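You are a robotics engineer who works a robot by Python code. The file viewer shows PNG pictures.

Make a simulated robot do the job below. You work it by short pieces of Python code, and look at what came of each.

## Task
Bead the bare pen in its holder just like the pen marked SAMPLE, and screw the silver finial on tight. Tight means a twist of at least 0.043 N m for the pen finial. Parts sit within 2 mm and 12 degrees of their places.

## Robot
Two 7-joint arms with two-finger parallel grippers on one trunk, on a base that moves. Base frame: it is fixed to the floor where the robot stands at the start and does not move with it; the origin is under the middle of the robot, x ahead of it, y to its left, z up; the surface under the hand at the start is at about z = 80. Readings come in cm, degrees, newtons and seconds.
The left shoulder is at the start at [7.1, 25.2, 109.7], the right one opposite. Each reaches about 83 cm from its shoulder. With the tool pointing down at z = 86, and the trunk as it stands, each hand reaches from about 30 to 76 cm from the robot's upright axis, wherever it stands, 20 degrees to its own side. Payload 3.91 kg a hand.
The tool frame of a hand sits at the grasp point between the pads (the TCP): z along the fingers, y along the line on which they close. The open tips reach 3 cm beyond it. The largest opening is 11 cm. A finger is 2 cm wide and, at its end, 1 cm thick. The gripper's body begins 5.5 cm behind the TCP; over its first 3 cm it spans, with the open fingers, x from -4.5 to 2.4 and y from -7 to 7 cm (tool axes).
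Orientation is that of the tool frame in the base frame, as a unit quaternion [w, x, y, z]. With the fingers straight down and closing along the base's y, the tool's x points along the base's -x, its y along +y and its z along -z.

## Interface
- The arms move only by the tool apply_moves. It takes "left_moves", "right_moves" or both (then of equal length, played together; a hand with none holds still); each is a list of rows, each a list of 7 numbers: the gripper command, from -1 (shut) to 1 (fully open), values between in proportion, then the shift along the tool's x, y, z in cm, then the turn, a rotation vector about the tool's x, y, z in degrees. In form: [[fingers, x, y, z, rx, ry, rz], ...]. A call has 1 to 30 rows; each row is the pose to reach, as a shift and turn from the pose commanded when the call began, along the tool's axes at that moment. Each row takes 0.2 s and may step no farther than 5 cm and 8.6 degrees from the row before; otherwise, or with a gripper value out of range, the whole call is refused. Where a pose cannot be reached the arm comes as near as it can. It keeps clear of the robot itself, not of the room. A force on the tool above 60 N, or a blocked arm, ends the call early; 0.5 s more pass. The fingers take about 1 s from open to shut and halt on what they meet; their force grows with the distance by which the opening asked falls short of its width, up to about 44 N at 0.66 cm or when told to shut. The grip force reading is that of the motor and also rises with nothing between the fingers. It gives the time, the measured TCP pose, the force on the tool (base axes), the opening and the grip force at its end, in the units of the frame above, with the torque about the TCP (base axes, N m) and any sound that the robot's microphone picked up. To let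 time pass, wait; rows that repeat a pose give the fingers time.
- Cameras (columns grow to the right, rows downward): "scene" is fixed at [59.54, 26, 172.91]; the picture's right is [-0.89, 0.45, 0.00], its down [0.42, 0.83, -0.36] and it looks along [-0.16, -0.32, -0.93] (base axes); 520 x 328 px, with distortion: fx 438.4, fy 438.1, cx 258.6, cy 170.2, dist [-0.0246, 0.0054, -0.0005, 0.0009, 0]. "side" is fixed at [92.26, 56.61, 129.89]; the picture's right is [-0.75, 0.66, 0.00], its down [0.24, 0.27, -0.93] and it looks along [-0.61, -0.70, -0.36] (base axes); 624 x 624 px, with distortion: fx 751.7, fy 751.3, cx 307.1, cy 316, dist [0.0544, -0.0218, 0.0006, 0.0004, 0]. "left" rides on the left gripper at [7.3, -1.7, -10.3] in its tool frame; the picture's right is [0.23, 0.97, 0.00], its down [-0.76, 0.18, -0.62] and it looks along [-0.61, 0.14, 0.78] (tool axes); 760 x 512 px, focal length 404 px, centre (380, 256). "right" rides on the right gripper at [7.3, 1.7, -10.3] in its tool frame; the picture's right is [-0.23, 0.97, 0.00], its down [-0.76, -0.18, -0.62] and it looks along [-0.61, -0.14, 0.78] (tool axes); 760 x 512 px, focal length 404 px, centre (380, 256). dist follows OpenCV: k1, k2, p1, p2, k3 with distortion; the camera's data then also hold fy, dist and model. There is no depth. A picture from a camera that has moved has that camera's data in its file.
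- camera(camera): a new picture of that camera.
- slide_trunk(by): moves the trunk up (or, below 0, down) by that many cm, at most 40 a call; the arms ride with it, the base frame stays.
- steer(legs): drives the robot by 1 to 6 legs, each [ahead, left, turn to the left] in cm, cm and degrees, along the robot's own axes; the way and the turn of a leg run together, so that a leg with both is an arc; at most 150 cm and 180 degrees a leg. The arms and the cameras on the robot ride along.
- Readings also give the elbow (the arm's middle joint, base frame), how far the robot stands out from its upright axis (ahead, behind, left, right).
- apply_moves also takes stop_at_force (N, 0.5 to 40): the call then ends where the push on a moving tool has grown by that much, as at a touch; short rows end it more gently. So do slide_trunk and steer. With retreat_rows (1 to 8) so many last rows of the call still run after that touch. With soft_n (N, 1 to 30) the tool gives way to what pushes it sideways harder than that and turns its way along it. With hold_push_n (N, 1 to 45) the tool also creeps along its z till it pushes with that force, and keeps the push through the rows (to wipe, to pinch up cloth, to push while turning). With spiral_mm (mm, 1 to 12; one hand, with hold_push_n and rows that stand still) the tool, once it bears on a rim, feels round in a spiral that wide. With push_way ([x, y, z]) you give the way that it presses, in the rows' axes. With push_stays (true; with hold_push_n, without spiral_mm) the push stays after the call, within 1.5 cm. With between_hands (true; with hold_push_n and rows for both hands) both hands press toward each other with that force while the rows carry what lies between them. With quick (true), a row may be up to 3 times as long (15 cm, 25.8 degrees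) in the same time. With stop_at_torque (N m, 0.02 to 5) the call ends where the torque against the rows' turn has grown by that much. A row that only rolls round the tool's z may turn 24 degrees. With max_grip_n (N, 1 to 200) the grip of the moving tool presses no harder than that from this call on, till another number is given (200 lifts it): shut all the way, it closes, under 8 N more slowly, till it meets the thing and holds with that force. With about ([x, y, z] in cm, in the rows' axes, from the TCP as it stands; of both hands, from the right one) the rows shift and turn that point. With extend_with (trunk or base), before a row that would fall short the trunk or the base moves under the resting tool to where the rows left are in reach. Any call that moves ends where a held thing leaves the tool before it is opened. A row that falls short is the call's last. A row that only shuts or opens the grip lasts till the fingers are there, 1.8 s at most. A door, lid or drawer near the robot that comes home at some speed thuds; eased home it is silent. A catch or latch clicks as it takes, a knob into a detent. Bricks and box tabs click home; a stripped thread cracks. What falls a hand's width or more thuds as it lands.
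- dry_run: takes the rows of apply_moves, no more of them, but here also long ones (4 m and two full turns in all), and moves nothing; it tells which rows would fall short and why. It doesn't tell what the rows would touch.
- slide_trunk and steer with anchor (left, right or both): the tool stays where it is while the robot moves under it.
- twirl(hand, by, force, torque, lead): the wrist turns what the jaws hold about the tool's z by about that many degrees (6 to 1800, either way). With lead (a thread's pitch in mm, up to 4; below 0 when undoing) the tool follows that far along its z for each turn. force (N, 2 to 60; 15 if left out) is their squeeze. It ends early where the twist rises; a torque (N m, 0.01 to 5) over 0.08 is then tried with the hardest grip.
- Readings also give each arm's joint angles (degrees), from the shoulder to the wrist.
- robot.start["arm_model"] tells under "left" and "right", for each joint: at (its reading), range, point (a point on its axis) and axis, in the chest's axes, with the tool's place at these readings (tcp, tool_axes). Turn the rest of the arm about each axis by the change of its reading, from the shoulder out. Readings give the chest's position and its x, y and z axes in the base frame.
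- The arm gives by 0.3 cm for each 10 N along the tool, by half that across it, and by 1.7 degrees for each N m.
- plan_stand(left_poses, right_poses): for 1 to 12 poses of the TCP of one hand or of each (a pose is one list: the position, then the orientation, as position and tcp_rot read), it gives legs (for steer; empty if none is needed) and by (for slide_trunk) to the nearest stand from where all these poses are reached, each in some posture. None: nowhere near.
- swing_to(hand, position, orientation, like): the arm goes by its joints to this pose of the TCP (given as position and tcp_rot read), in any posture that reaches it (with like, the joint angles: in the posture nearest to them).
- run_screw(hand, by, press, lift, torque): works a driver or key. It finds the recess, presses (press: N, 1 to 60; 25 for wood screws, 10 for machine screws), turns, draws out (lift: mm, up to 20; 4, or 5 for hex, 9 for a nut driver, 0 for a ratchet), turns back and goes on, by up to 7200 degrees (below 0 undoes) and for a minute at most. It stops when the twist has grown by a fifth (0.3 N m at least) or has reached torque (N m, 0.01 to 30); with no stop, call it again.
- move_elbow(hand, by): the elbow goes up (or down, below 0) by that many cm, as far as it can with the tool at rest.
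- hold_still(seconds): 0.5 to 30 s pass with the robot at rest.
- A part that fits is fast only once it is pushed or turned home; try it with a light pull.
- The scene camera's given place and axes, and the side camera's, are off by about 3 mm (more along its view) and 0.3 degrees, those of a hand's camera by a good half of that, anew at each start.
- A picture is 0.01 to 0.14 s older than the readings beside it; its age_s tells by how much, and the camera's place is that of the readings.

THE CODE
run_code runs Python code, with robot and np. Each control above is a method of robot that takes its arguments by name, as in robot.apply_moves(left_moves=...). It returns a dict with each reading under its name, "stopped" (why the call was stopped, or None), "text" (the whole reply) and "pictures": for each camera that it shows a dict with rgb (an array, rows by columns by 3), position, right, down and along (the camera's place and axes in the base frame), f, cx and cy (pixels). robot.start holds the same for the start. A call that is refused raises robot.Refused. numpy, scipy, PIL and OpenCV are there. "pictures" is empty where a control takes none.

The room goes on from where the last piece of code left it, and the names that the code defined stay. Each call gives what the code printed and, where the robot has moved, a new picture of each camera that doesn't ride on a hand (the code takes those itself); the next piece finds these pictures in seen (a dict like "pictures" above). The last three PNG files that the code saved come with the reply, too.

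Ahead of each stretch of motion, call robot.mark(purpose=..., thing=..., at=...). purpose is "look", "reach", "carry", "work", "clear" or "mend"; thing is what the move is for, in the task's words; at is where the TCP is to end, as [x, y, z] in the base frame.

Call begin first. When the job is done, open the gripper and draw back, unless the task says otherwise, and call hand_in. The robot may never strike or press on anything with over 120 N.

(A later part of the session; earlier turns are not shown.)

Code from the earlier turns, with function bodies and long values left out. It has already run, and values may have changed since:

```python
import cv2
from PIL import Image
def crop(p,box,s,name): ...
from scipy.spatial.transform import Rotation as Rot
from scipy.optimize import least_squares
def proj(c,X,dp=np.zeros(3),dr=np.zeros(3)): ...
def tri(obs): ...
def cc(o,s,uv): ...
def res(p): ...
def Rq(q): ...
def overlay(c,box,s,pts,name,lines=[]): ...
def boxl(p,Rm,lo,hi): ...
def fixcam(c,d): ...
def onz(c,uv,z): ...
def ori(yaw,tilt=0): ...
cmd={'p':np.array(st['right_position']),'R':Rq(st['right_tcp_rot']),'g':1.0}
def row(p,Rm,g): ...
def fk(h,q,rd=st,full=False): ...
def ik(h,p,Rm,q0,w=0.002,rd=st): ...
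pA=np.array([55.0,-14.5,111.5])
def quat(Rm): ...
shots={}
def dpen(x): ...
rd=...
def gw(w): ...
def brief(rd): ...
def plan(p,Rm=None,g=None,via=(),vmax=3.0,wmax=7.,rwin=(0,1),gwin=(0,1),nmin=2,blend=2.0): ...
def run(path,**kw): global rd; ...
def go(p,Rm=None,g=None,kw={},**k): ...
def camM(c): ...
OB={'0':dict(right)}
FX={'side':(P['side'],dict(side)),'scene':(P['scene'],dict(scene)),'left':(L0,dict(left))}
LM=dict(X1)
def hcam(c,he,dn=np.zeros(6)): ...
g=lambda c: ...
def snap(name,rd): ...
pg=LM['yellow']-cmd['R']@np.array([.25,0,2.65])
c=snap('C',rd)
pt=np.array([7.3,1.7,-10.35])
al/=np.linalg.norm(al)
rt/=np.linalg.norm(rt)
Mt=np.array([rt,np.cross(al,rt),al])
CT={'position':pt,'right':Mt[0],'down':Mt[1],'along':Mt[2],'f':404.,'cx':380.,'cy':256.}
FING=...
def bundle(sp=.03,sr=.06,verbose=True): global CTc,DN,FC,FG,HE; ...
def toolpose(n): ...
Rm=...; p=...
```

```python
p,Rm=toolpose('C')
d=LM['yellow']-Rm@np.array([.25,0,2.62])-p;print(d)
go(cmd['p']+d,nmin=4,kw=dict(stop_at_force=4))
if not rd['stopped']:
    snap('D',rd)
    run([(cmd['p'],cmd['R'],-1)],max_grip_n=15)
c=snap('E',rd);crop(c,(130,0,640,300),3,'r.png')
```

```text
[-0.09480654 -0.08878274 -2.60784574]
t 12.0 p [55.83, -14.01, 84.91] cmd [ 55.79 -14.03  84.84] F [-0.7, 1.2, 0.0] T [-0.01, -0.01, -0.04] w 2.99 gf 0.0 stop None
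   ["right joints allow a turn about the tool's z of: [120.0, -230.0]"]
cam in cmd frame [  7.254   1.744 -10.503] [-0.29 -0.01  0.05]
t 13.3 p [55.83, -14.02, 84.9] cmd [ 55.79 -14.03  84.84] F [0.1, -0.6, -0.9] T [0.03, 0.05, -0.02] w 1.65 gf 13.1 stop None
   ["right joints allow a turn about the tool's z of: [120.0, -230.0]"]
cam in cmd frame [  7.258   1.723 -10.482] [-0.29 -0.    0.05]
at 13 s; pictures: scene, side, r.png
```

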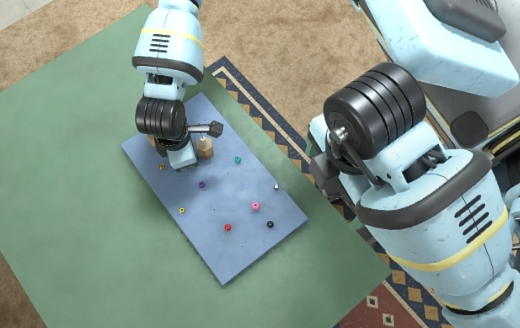

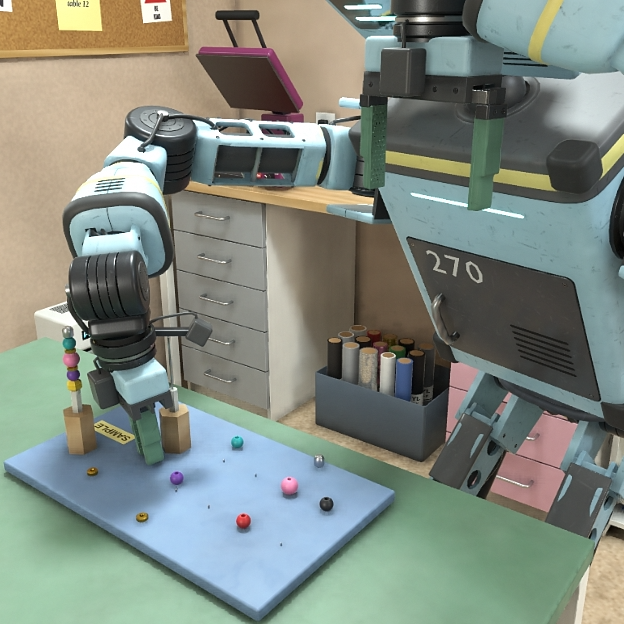

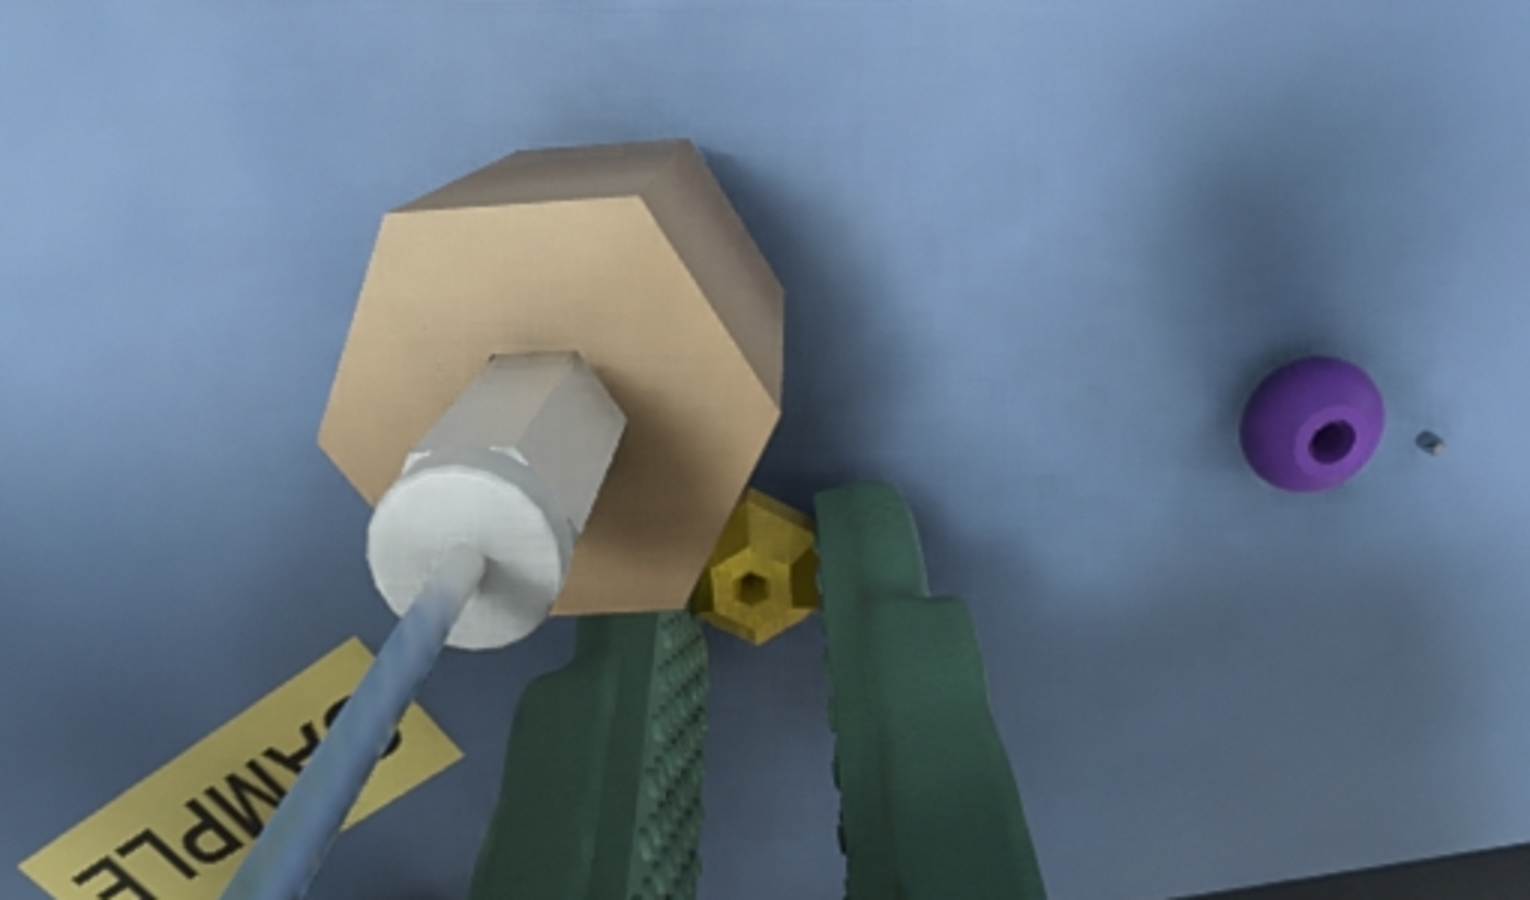

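```python
OB['E']={k:cc((130,0),3,v) for k,v in {'l1':(355,635),'l2':(464,755),'l3':(17,866),'p5':(1430,442),'purple':(1312.5,423.5),'h1':(385,212),'h2':(638,196),'h3':(781,411),'h4':(687,610),'h6':(317,441)}.items()}
bundle(verbose=False)
cE=hcam(shots['E'],HE,DN['E']);print(proj(cE,LM['ytop']),cc((130,0),3,(752.5,588)))
pE,RE=toolpose('E')
ytop=onz(cE,cc((130,0),3,(752.5,588)),LM['ytop'][2]);print(ytop,LM['ytop'],LM['tip'],LM['base'],LM['l1'])
held=RE.T@(ytop-[0,0,1.3]-pE);print('bead bottom in tool',held)
tgt=cmd['p']+(LM['tip']+[0,0,.8]-(pE+RE@held));print(tgt)
robot.mark(purpose='carry',thing='yellow bead',at=list(map(float,tgt-[0,0,7.5])))
go(tgt,via=[cmd['p']+[0,0,1.5],[cmd['p'][0]+.2,cmd['p'][1],tgt[2]+.3]],blend=1.6,vmax=2.5)
c=snap('F',rd);crop(c,(130,0,640,300),3,'r.png')
crop(robot.camera(camera='side')['pictures']['side'],(130,280,210,400),8,'s.png')
```

```text
cost 90.4 HE [ 0.147 -0.077  0.1  ] [ 0.198 -0.005  0.065] sd [0.033 0.021 0.054] [0.08  0.068 0.069] fg [-0.033  0.077 -0.014]
[[379.76170164 196.53607942]] (380.83333333333337, 196.0)
[ 55.0980702  -13.85973079  82.95218803] [ 55.1025307  -13.90230765  82.95218803] [ 51.77355513 -14.11390496  96.40726282] [ 51.79555308 -14.0878418   89.48179311] [ 54.23375686 -19.21940357  81.68143636]
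bead bottom in tool [0.25190412 0.0130531  3.36272785]
[ 52.46237946 -14.27950313 100.39654944]
t 16.2 p [52.49, -14.27, 100.39] cmd [ 52.46 -14.28 100.4 ] F [-0.5, 0.5, -0.5] T [0.0, -0.02, 0.01] w 1.65 gf 12.6 stop None
   ["right joints allow a turn about the tool's z of: [120.0, -240.0]"]
cam in cmd frame [  7.191   1.689 -10.526] [-0.14  0.07  0.11]
at 16 s; pictures: scene, side, r.png, s.png
```

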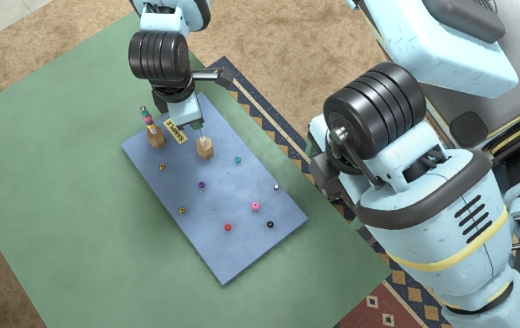

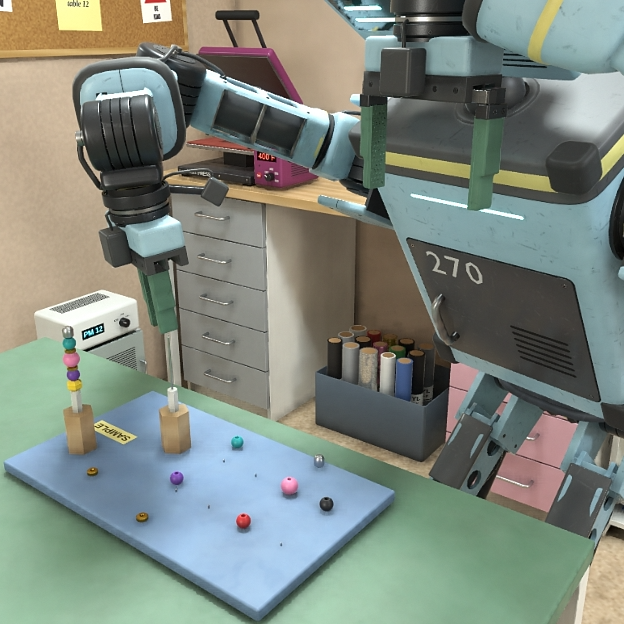

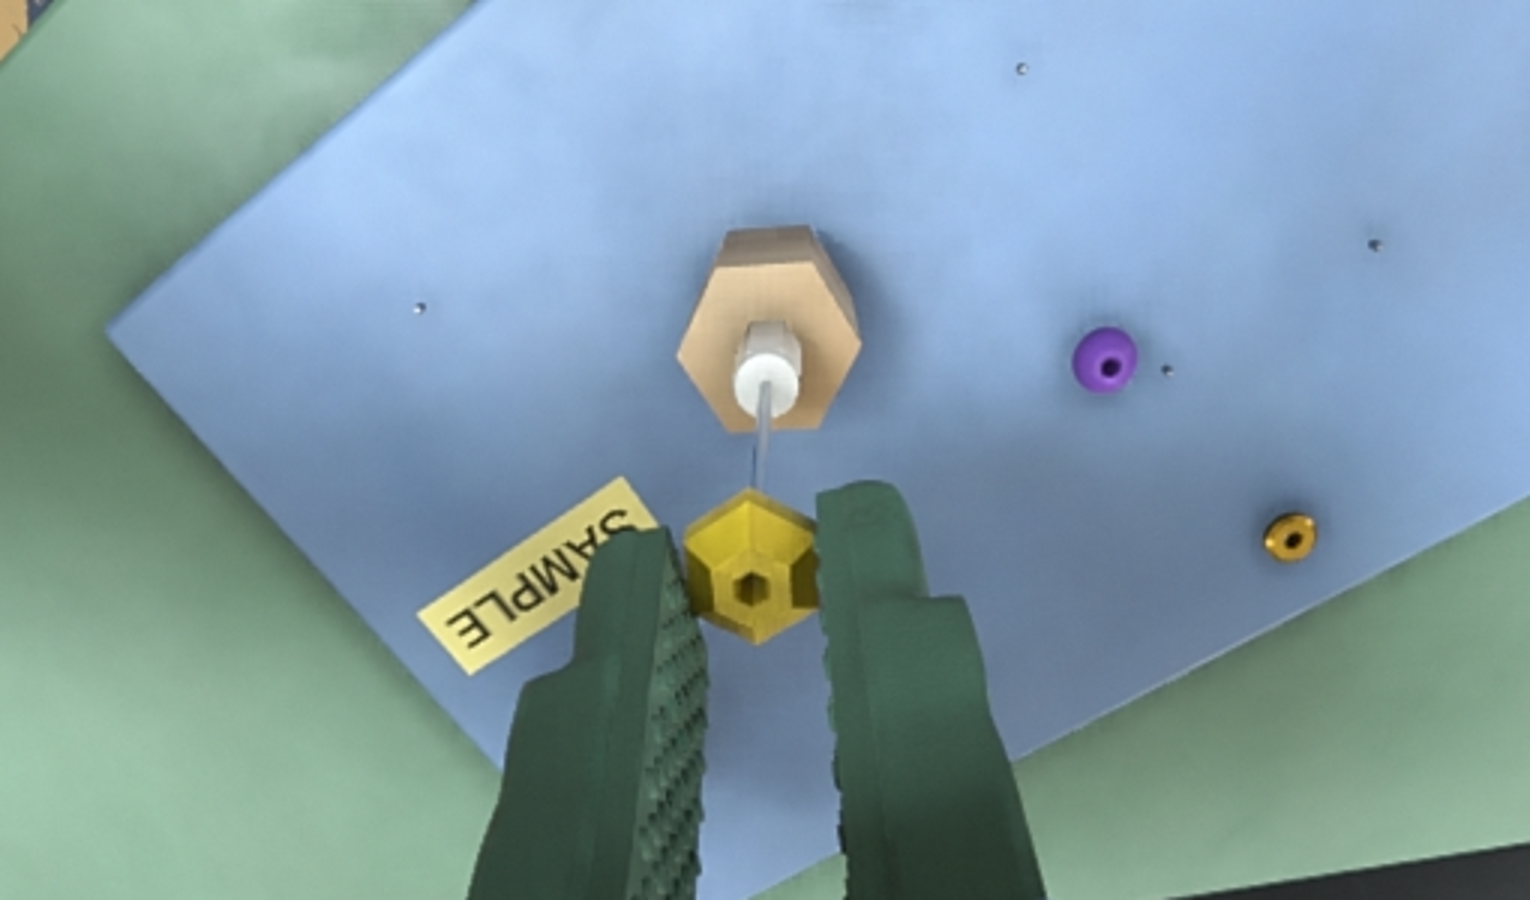

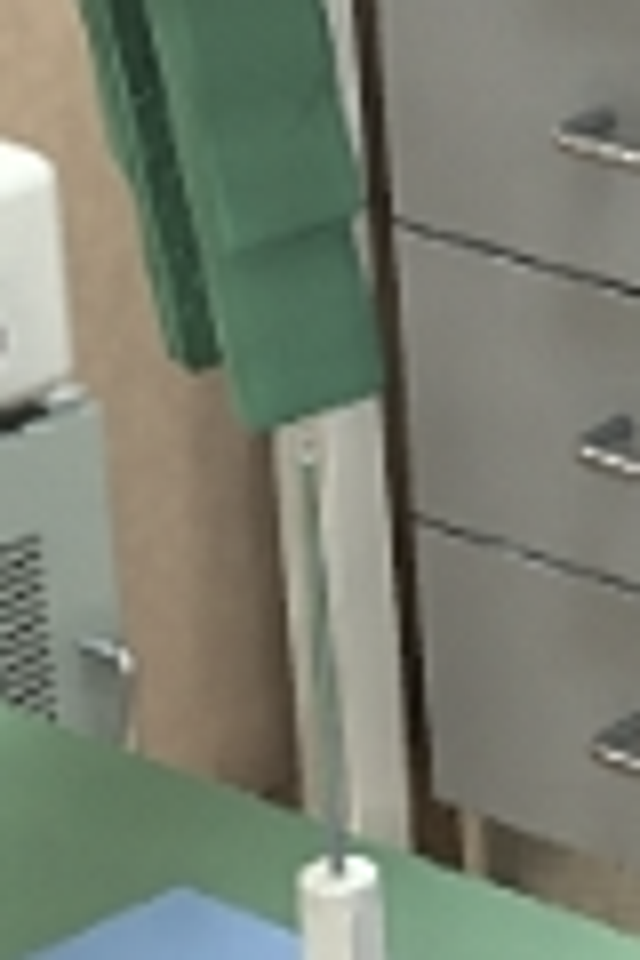

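```python
OB['F']={k:cc((130,0),3,v) for k,v in {'l1':(622,475),'l3':(415,615),'l4':(470,676),'p5':(1167.5,371),'p6':(419.5,308),'p1':(1021.5,69),'p3':(1375.5,245.5),'purple':(1105,360),'gold2':(1290.5,537.5),'h1':(714,267),'h2':(812,261),'h3':(862,343),'h4':(817,429),'h5':(728,433),'h6':(676,356),'base':(766,385)}.items()}
bundle(verbose=True)
cE=hcam(shots['E'],HE,DN['E']);pE,RE=toolpose('E')
ytop=onz(cE,cc((130,0),3,(752.5,588)),LM['ytop'][2]);held=RE.T@(ytop-[0,0,1.3]-pE)
p,Rm=toolpose('F');print('bead bottom',p+Rm@held,'tip',LM['tip'],'base',LM['base'])
cF=hcam(shots['F'],HE,DN['F'])
overlay(cF,(330,100,440,230),8,[LM['tip'],LM['base'],p+Rm@held,p+Rm@held+[0,0,1.3]],'r.png',[(LM['tip'],LM['base'])])
```

```text
cost 109.4 HE [ 0.141 -0.081  0.098] [ 0.171 -0.015  0.067] sd [0.032 0.02  0.054] [0.078 0.067 0.068] fg [-0.033  0.077 -0.014]
fing rms 0.37 [(1, array([ 0.1, -0.7]))]  
side rms 0.15 []  
scene rms 0.16 []  
left rms 0.21 []  
0 rms 0.16 [] [-0.009 -0.005  0.011] [-0.04  -0.026  0.006]
A rms 0.3 [('h1', array([-0.8,  0.7])), ('h2', array([-0.2,  0.8]))] [ 0.045 -0.009  0.026] [ 0.176  0.016 -0.006]
B rms 0.16 [] [ 0.014 -0.052 -0.017] [-0.014  0.085 -0.017]
C rms 0.16 [] [0.017 0.014 0.014] [-0.003 -0.046 -0.029]
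E rms 0.19 [] [-0.046  0.002  0.023] [0.089 0.01  0.015]
F rms 0.2 [] [-0.015  0.039 -0.069] [-0.119 -0.025  0.023]
{'purple': [55.9, -7.41, 82.31], 'teal': [46.29, -9.2, 82.3], 'pink': [47.62, 2.31, 82.54], 'red': [54.92, 3.76, 82.33], 'gold1': [62.08, -15.41, 81.92], 'sfin': [60.41, -21.64, 96.78], 'spink': [60.38, -21.62, 93.31], 'p1': [49.51, -7.48, 81.79], 'p2': [48.54, -2.58, 81.79], 'p3': [55.89, -1.16, 81.82], 'p5': [56.83, -6.06, 81.84], 'l1': [54.24, -19.23, 81.68], 'l2': [56.41, -18.82, 81.67], 'l3': [55.6, -26.15, 81.65], 'l4': [57.77, -25.69, 81.7], 'p6': [48.76, -21.86, 81.79], 'yellow': [55.13, -13.91, 82.37], 'gold2': [62.11, -4.13, 81.93], 'tip': [51.78, -14.13, 96.41], 'base': [51.81, -14.11, 89.47], 'h1': [50.01, -14.51, 86.55], 'h2': [50.62, -12.76, 86.53], 'h3': [52.41, -12.39, 86.65], 'h4': [53.68, -13.78, 86.59], 'h5': [53.02, -15.55, 86.68], 'h6': [51.22, -15.87, 86.64], 'ytop': [55.12, -13.91, 82.95], 'black': [46.62, 7.2, 82.3], 'finial': [41.57, 0.42, 82.23], 'p4': [53.96, 8.64, 81.79]}
bead bottom [ 51.8617066  -14.14123652  97.14215776] tip [ 51.78487463 -14.12986901  96.40819446] base [ 51.80663964 -14.10850893  89.47009541]
at 16 s; pictures: r.png
```

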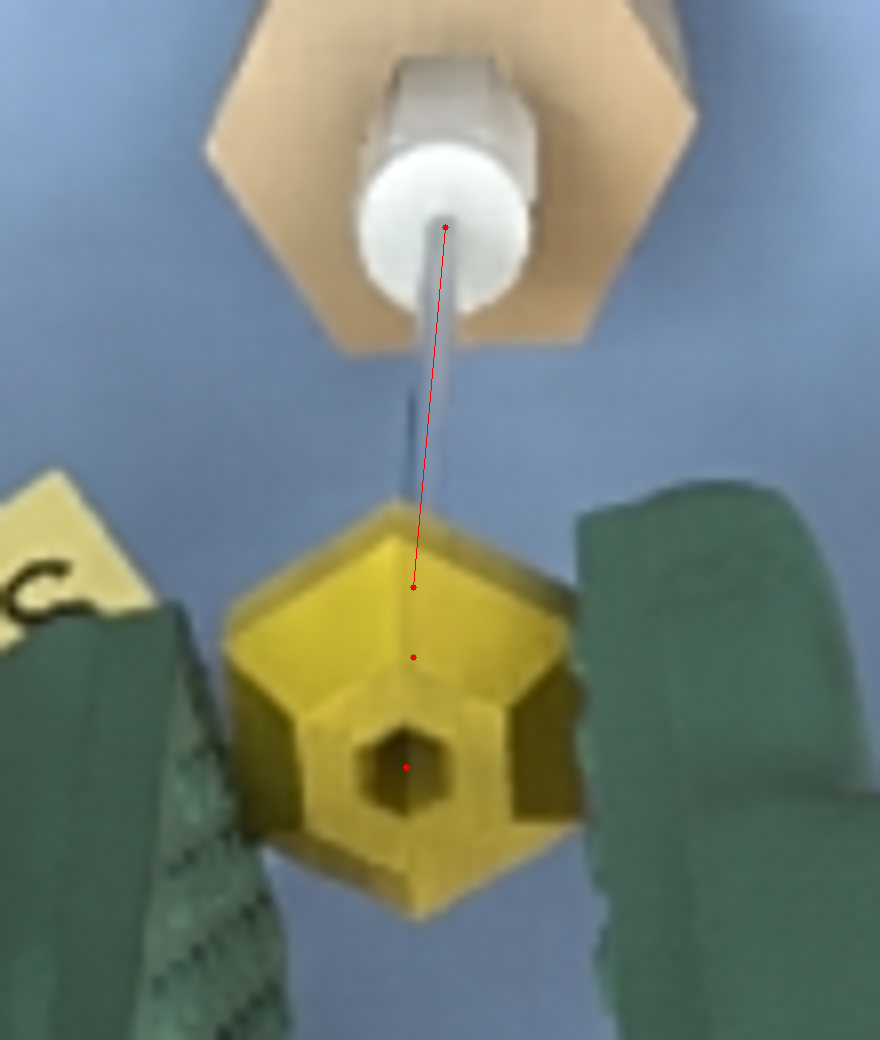

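```python
d=LM['tip']-(p+Rm@held);d[2]=0
p0=cmd['p']+d
zs=[.1,.25,.4,.5,.6,.7,.8,.9,1.05,1.25,1.5,1.8,2.1,2.3]
run([(p0-[0,0,z],cmd['R'],-1) for z in zs],stop_at_force=3)
c=snap('G',rd);crop(c,(230,40,530,260),5,'r.png')
```

```text
t 19.3 p [52.42, -14.17, 98.04] cmd [ 52.39 -14.27  98.1 ] F [0.3, -0.2, 0.3] T [0.03, 0.01, -0.02] w 1.65 gf 12.1 stop None
   ["right joints allow a turn about the tool's z of: [120.0, -240.0]"]
cam in cmd frame [  7.137   1.786 -10.421] [-0.19 -0.    0.08]
at 19 s; pictures: scene, side, r.png
```

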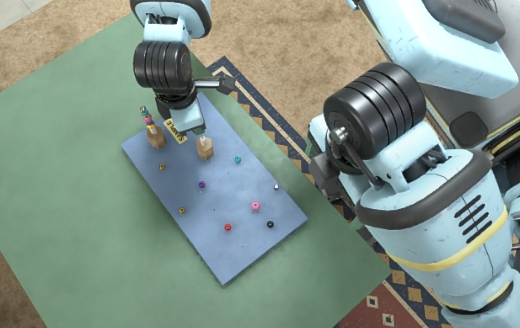

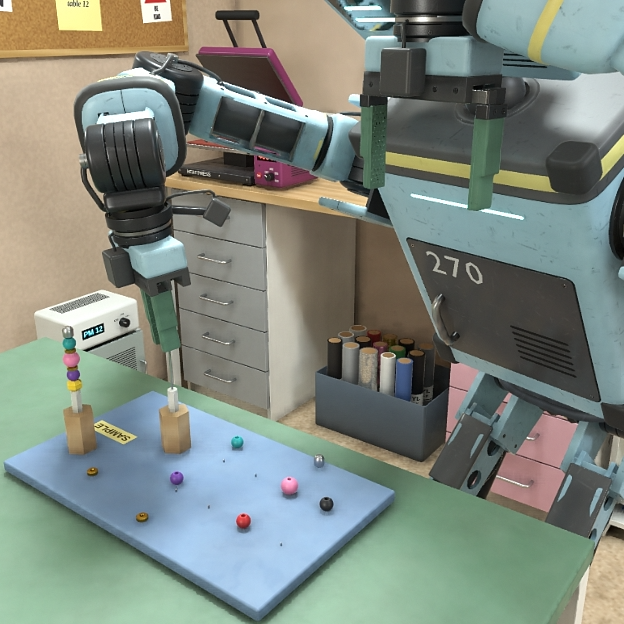

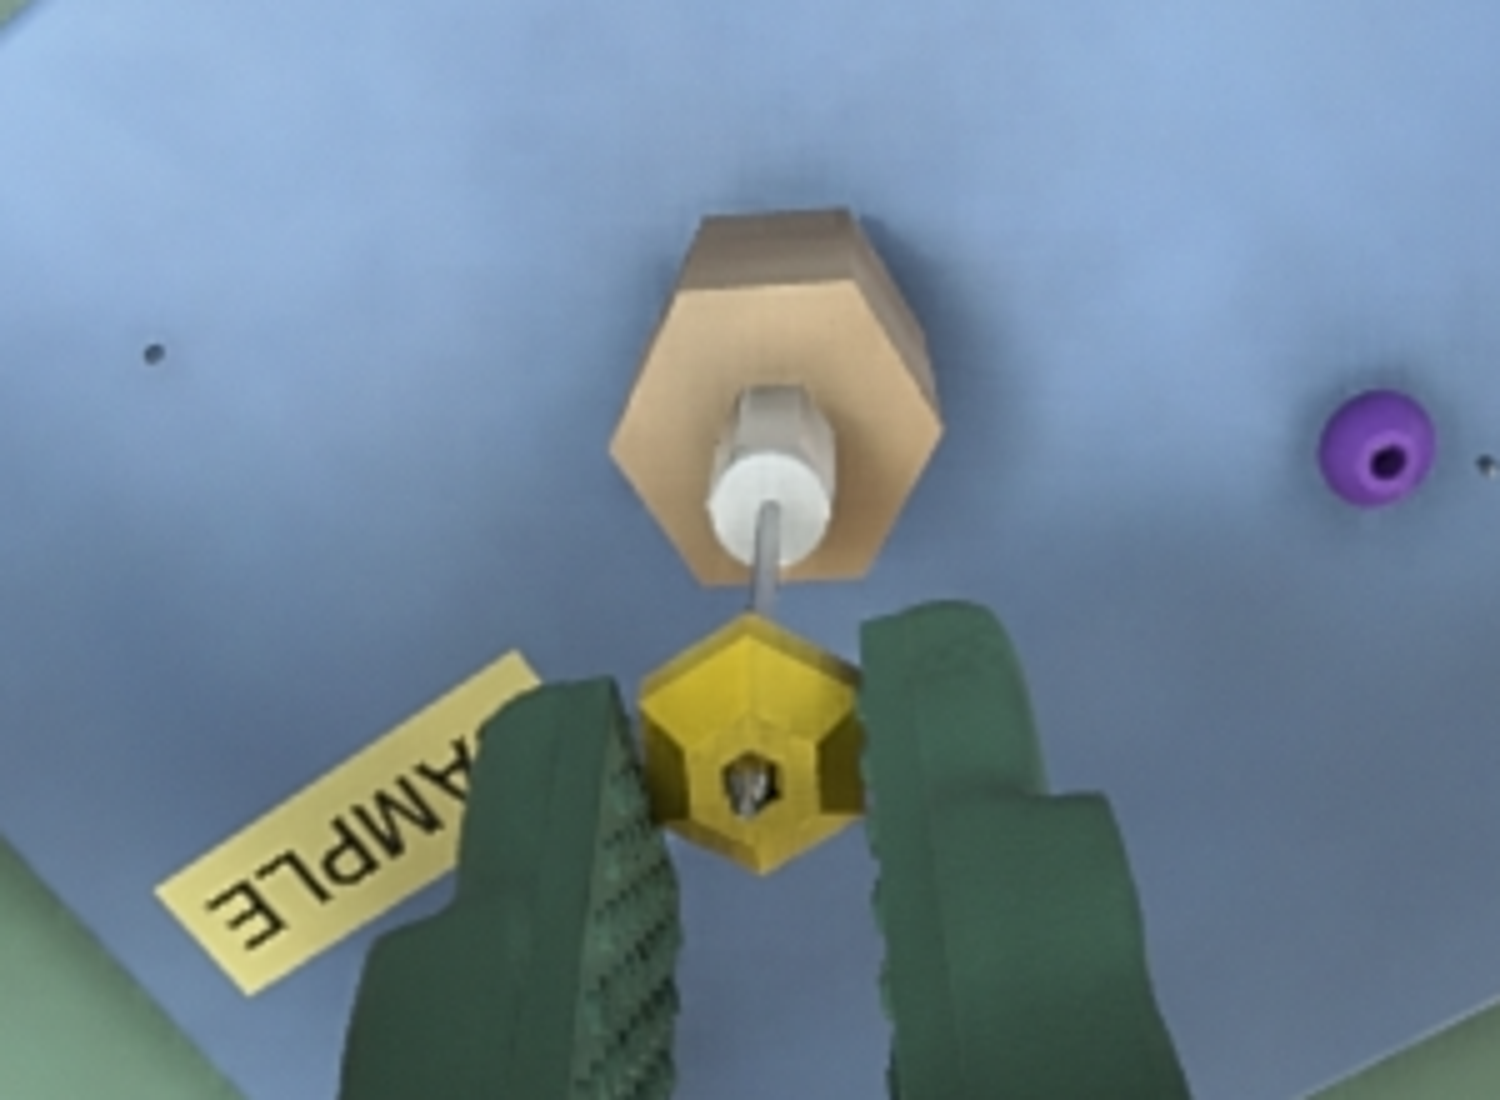

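```python
go(cmd['p']+[0,-.02,-5.2],vmax=1.0,kw=dict(stop_at_force=4))
c=snap('H',rd);crop(c,(230,40,530,300),3,'a.png')
if rd['right_position'][2]<93.6:
    robot.mark(purpose='clear',thing='yellow bead',at=[float(cmd['p'][0]),float(cmd['p'][1]),101.])
    run([(cmd['p'],cmd['R'],gw(2.8))])
    RW=ori(42)
    pg=LM['purple']+[0.08,0,2.6-.1]
    robot.mark(purpose='reach',thing='purple bead',at=list(map(float,pg)))
    path=plan(pg+[0,0,2.0],RW,via=[[cmd['p'][0],cmd['p'][1],101.8],[pg[0],pg[1],101.8]],blend=2.5,rwin=(.2,.68),vmax=3,wmax=7.5)
    # clearance of gripper boxes to the two pens along a path
    def clear(path,w=3.,skip=0):
        B=[((-2.4,-5.4,-10.4),(2.4,5.4,-5.5)),((-4.5,-1.6,-9.6),(-2.4,1.6,-5.8)),((-3.4,-3.4,-14),(3.4,3.4,-10.4)),((6.3,.4,-13),(9.8,3.5,-9.5)),((3,.3,-13.2),(7,2.2,-11)),((-1,w/2,-5.5),(1,w/2+1.5,3)),((-1,-w/2-1.5,-5.5),(1,-w/2,3))]
        S=[(np.array([51.79,-14.12,z]),.15 if z>zstack else .95) for z in np.arange(87,96.7,.4)]+[(np.array([60.4,-21.63,z]),.95) for z in np.arange(87,97.2,.4)]
        Xs=np.array([a for a,_ in S]);rs=np.array([b for _,b in S]);out=[]
        for p,Rm,_ in path:
            q=(Xs-p)@Rm
            out.append(min((np.linalg.norm(np.maximum(0,np.maximum(np.array(lo)-q,q-np.array(hi))),axis=1)-rs).min() for lo,hi in B))
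        return np.round(out,1)
    zstack=91
    cl=clear(path,2.8);print(len(path),cl)
    if cl.min()>.9:
        run(path);c=snap('I',rd);crop(c,(130,0,640,300),3,'r.png')
```

```text
t 22.0 p [52.45, -14.27, 92.89] cmd [ 52.39 -14.29  92.9 ] F [0.6, 0.4, 0.3] T [0.0, -0.01, -0.03] w 1.65 gf 12.5 stop None
   ["right joints allow a turn about the tool's z of: [120.0, -240.0]"]
cam in cmd frame [  7.449   1.712 -10.484] [-0.17 -0.01  0.2 ]
t 22.6 p [52.43, -14.28, 92.87] cmd [ 52.39 -14.29  92.9 ] F [0.1, 0.0, 0.2] T [-0.02, 0.03, 0.0] w 2.85 gf 0.1 stop None
   ["right joints allow a turn about the tool's z of: [120.0, -240.0]"]
22 [0.4 0.4 0.6 1.2 1.2 1.2 1.3 1.9 2.3 3.4 4.9 5.8 6.2 6.  5.7 5.2 4.3 3.3
 2.7 2.5 2.4 2.4]
at 23 s; pictures: scene, side, a.png
```

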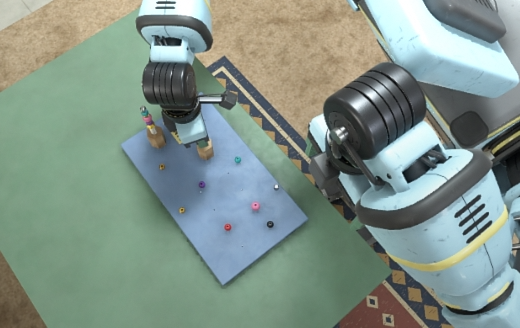

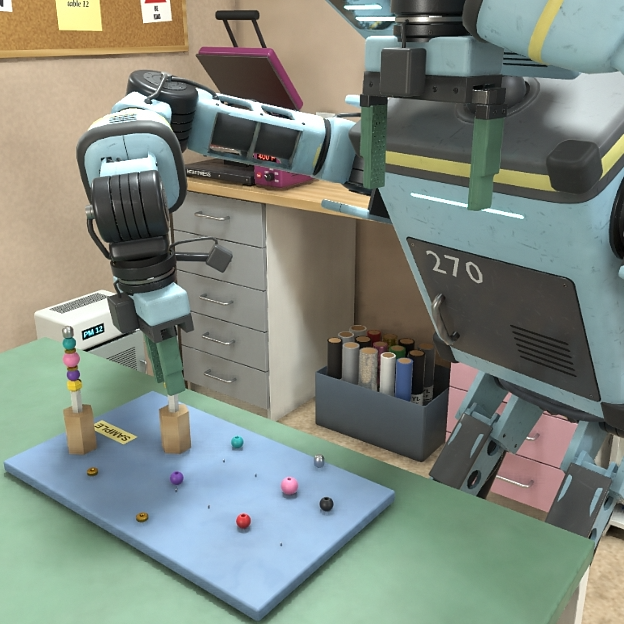

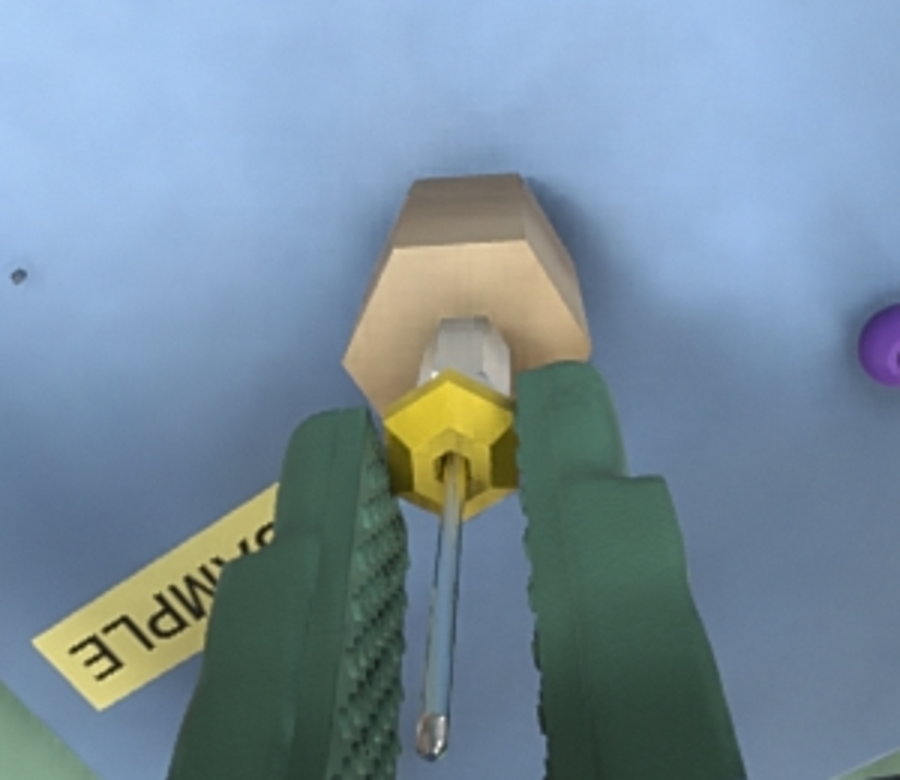

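```python
path=plan(pg+[0,0,2.0],RW,via=[cmd['p']+[3.2,-.3,2.6],[pg[0],pg[1],94.5]],blend=2.0,rwin=(.12,.62),vmax=2.5,wmax=7.5)
cl=clear(path,2.8);print(len(path),cl)
if cl.min()>.35 and cl[5:].min()>.8:
    run(path);c=snap('I',rd);crop(c,(130,0,640,300),3,'r.png')
```

```text
21 [0.4 0.4 0.5 0.6 1.2 1.9 2.3 2.5 2.9 3.7 4.6 5.4 5.2 4.8 4.  3.3 2.8 2.5
 2.4 2.4 2.4]
t 27.0 p [56.2, -7.58, 86.96] cmd [55.98 -7.41 86.81] F [0.9, -0.5, -1.1] T [0.01, -0.02, -0.01] w 2.85 gf 0.2 stop None
   ["right joints allow a turn about the tool's z of: [170.0, -190.0]"]
cam in cmd frame [  7.026   1.687 -10.478] [-0.22  0.21 -0.07]
at 27 s; pictures: scene, side, r.png
```

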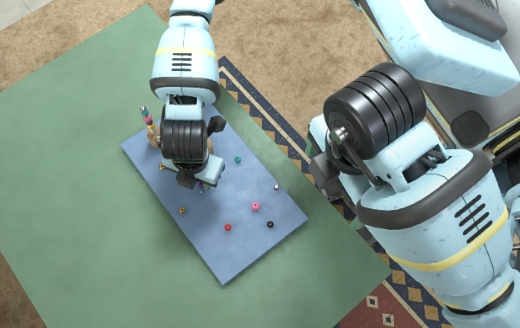

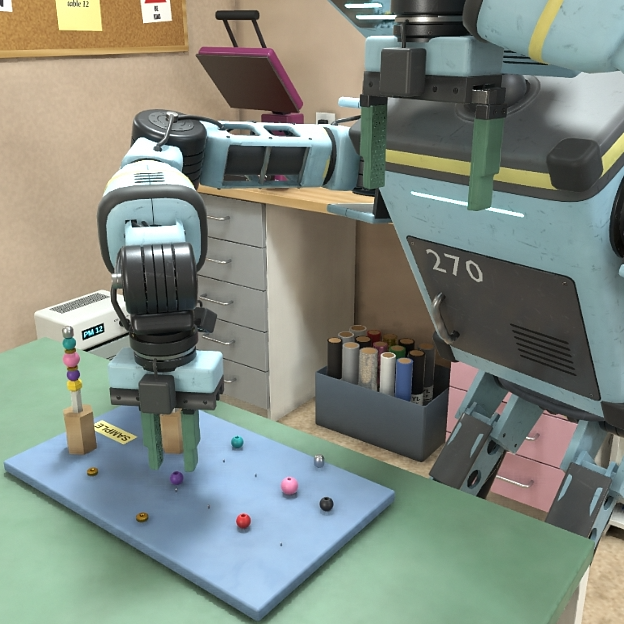

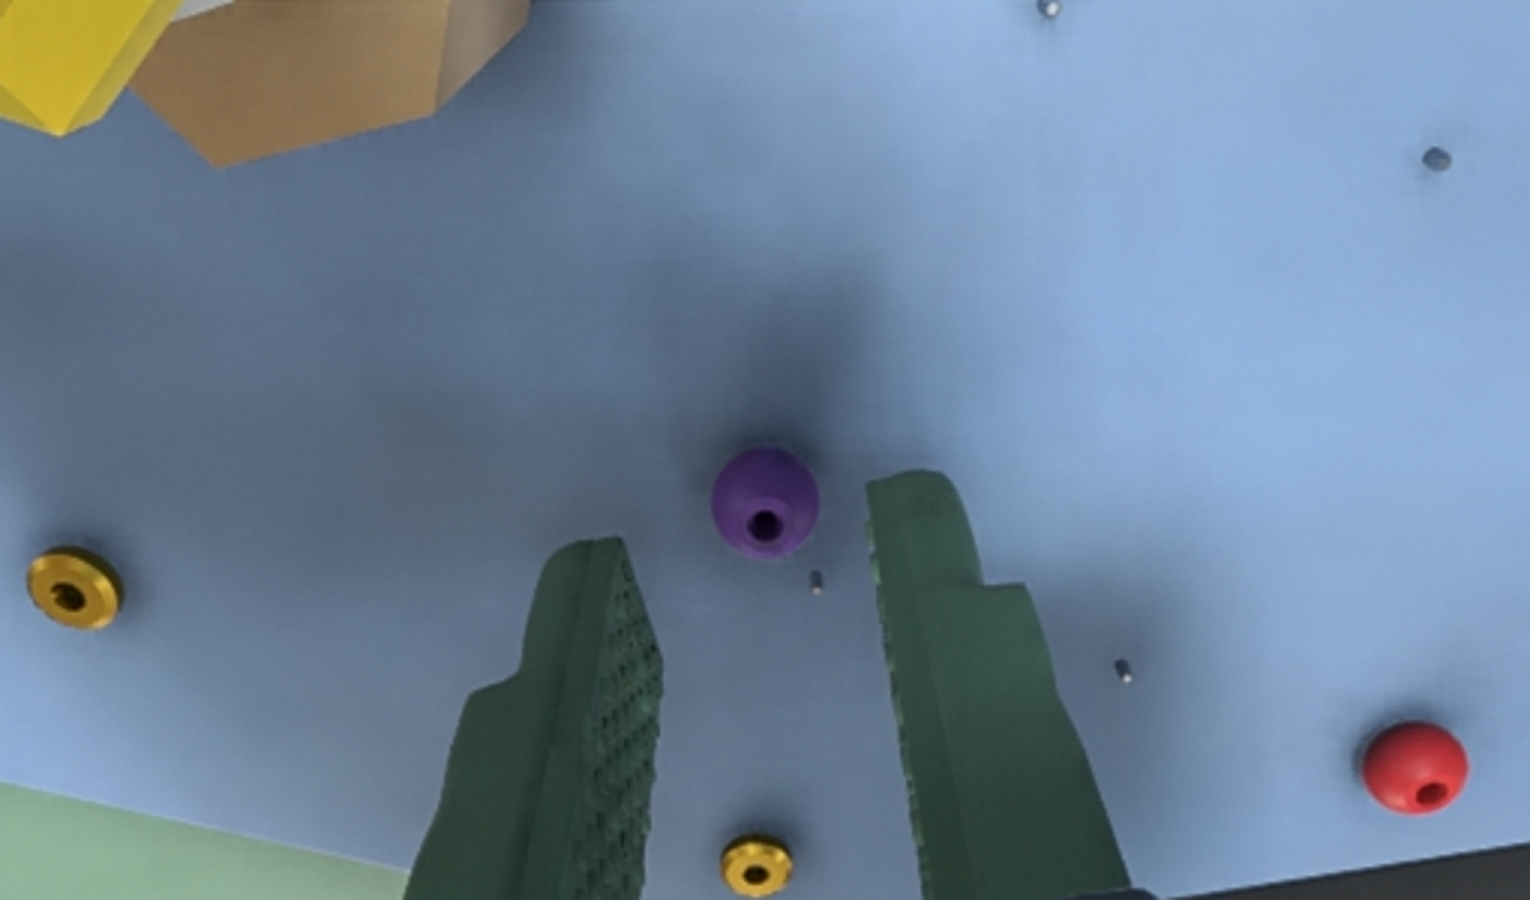

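```python
OB['G']={k:cc((230,40),5,v) for k,v in {'l1':(515,648),'l3':(152,891),'l4':(247,997),'p6':(154.5,354),'p5':(1488,465),'purple':(1377,448),'h1':(678,290),'h2':(853,279),'h3':(944,429),'h4':(864,578),'h5':(703,587),'h6':(608,450)}.items()}
OB['H']={k:cc((230,40),3,v) for k,v in {'l3':(30,641),'l4':(100,712),'p6':(18.5,276),'h1':(393,248),'h2':(525,240),'h6':(341,364)}.items()}
OB['I']={k:cc((130,0),3,v) for k,v in {'p1':(1048,7),'p2':(1437,159),'p3':(1123.5,671),'p5':(816.5,582.5),'red':(1415,768),'gold1':(74.5,588),'gold2':(756.5,865.5),'purple':(765,502),'h3':(434,115),'h4':(218,169)}.items()}
bundle(sp=.1,sr=.1)
for n in 'ABCEFGHI':
    p,Rm=toolpose(n);print(n,(p-shots[n]['cp']).round(3),Rot.from_matrix(Rm@shots[n]['cR'].T).as_rotvec(degrees=True).round(2),(shots[n]['p']-shots[n]['cp']).round(2))
print(Rm.T@(LM['purple']-p))
print(proj(hcam(shots['H'],HE,DN['H']),LM['tip']),cc((230,40),3,(431.5,740)))
```

```text
cost 116.2 HE [ 0.126 -0.085  0.085] [ 0.091 -0.015  0.06 ] sd [0.033 0.025 0.055] [0.089 0.082 0.072] fg [-0.034  0.078 -0.012]
fing rms 0.38 [(1, array([ 0.1, -0.7]))]  
side rms 0.15 []  
scene rms 0.16 []  
left rms 0.2 []  
0 rms 0.16 [] [ 0.012 -0.013  0.04 ] [-0.054 -0.034 -0.005]
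A rms 0.31 [('h1', array([-0.8,  0.7])), ('h2', array([-0.1,  0.7]))] [ 0.101 -0.014  0.066] [ 0.117  0.026 -0.013]
B rms 0.16 [] [ 0.041 -0.058 -0.011] [-0.063  0.077 -0.039]
C rms 0.18 [] [0.012 0.034 0.021] [-0.025 -0.045 -0.044]
E rms 0.27 [('h4', array([-0.9, -0.2]))] [-0.067  0.028  0.021] [0.124 0.006 0.005]
F rms 0.15 [] [-0.009  0.059 -0.07 ] [-0.115 -0.017  0.023]
G rms 0.15 [] [-0.091 -0.006  0.038] [-0.002 -0.011  0.044]
H rms 0.14 [] [ 0.128 -0.029 -0.096] [ 0.056  0.056 -0.037]
I rms 0.19 [] [-0.057 -0.078  0.073] [ 0.023 -0.051  0.03 ]
{'purple': [55.89, -7.39, 82.31], 'teal': [46.27, -9.17, 82.31], 'pink': [47.6, 2.34, 82.56], 'red': [54.91, 3.78, 82.32], 'gold1': [62.07, -15.41, 81.91], 'sfin': [60.42, -21.64, 96.77], 'spink': [60.39, -21.61, 93.3], 'p1': [49.5, -7.45, 81.8], 'p2': [48.53, -2.55, 81.8], 'p3': [55.88, -1.13, 81.84], 'p5': [56.82, -6.03, 81.84], 'l1': [54.23, -19.21, 81.67], 'l2': [56.39, -18.8, 81.66], 'l3': [55.58, -26.14, 81.63], 'l4': [57.75, -25.68, 81.68], 'p6': [48.74, -21.84, 81.8], 'yellow': [55.12, -13.89, 82.37], 'gold2': [62.1, -4.1, 81.91], 'tip': [51.8, -14.12, 96.4], 'base': [51.8, -14.09, 89.47], 'h1': [49.99, -14.49, 86.55], 'h2': [50.61, -12.74, 86.53], 'h3': [52.4, -12.36, 86.65], 'h4': [53.67, -13.77, 86.55], 'h5': [53.02, -15.52, 86.66], 'h6': [51.21, -15.87, 86.62], 'ytop': [55.1, -13.89, 82.95], 'black': [46.6, 7.23, 82.32], 'finial': [41.55, 0.45, 82.25], 'p4': [53.95, 8.67, 81.8]}
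A [0.003 0.018 0.148] [ 0.08  0.13 -0.01] [0.1  0.02 0.04]
B [-0.025 -0.029  0.075] [0.08 0.18 0.05] [-0.11 -0.11 -0.07]
C [-0.101  0.042  0.123] [0.07 0.23 0.11] [-0.05  0.01  0.06]
E [-0.036  0.051  0.129] [0.04 0.17 0.05] [0.04 0.01 0.06]
F [0.065 0.032 0.063] [0.   0.28 0.08] [ 0.03  0.01 -0.01]
G [0.058 0.065 0.069] [0.03 0.2  0.11] [ 0.03  0.1  -0.06]
H [-0.026  0.003  0.043] [-0.07  0.16  0.12] [ 0.06  0.02 -0.01]
I [0.141 0.047 0.175] [-0.19  0.13 -0.13] [ 0.22 -0.17  0.15]
[0.17165374 0.14210809 4.67964986]
[[377.19298375 291.77577796]] (373.83333333333337, 286.66666666666663)
at 27 s; pictures: none, as the robot has not moved
```

```python
p,Rm=toolpose('I')
d=LM['purple']-Rm@np.array([0,0,2.58])-p;print(d)
go(cmd['p']+d,nmin=4,kw=dict(stop_at_force=4))
assert not rd['stopped']
snap('J0',rd)
run([(cmd['p'],cmd['R'],-1)],max_grip_n=15)
c=snap('J',rd)
def pair(names,box,s,name):
    ims=[np.array(Image.fromarray(shots[n]['rgb']).crop(box).resize(((box[2]-box[0])*s,(box[3]-box[1])*s),Image.BICUBIC)) for n in names]
    Image.fromarray(np.hstack(ims)).save(name)
assert 1.2<rd['right_gripper_width']<1.7
tgt=cmd['p']+(LM['tip']+[0,0,.7+.65]-LM['purple']);print(tgt)
robot.mark(purpose='carry',thing='purple bead',at=list(map(float,tgt-[0,0,6.2])))
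path=plan(tgt,via=[cmd['p']+[0,0,3],cmd['p']*[.7,.7,0]+tgt*[.3,.3,1]+[0,0,.4]],blend=3,vmax=2.5)
print(clear(path,1.5));run(path)
c=snap('K',rd);crop(c,(130,0,640,300),3,'r.png');pair(['J0','J','K'],(345,150,415,220),7,'a.png')
sd=robot.camera(camera='side')['pictures']['side'];crop(sd,(140,300,200,370),10,'s.png')
```

```text
[-0.22719927 -0.01549431 -2.09936633]
t 28.3 p [55.84, -7.36, 84.74] cmd [55.75 -7.43 84.71] F [-0.6, -0.4, -0.1] T [0.01, 0.0, 0.01] w 2.85 gf 0.2 stop None
   ["right joints allow a turn about the tool's z of: [150.0, -190.0]"]
cam in cmd frame [  7.22    1.775 -10.428] [-0.22  0.19 -0.01]
t 29.9 p [55.84, -7.37, 84.74] cmd [55.75 -7.43 84.71] F [0.0, 0.5, 0.0] T [0.01, 0.01, -0.01] w 1.34 gf 12.8 stop None
   ["right joints allow a turn about the tool's z of: [150.0, -190.0]"]
cam in cmd frame [  7.227   1.767 -10.428] [-0.22  0.2  -0.01]
[ 51.66139041 -14.16276801 100.15919803]
[2.5 2.5 2.6 3.3 4.2 4.4 4.6 4.4 3.2 1.6 0.6 0.7 0.7]
t 32.9 p [51.63, -14.18, 100.25] cmd [ 51.66 -14.16 100.16] F [-0.3, -0.5, -0.1] T [0.01, 0.0, -0.01] w 1.34 gf 12.6 stop None
   ["right joints allow a turn about the tool's z of: [170.0, -190.0]"]
cam in cmd frame [  7.288   1.816 -10.551] [-0.08  0.11 -0.06]
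at 33 s; pictures: scene, side, r.png, a.png, s.png
```

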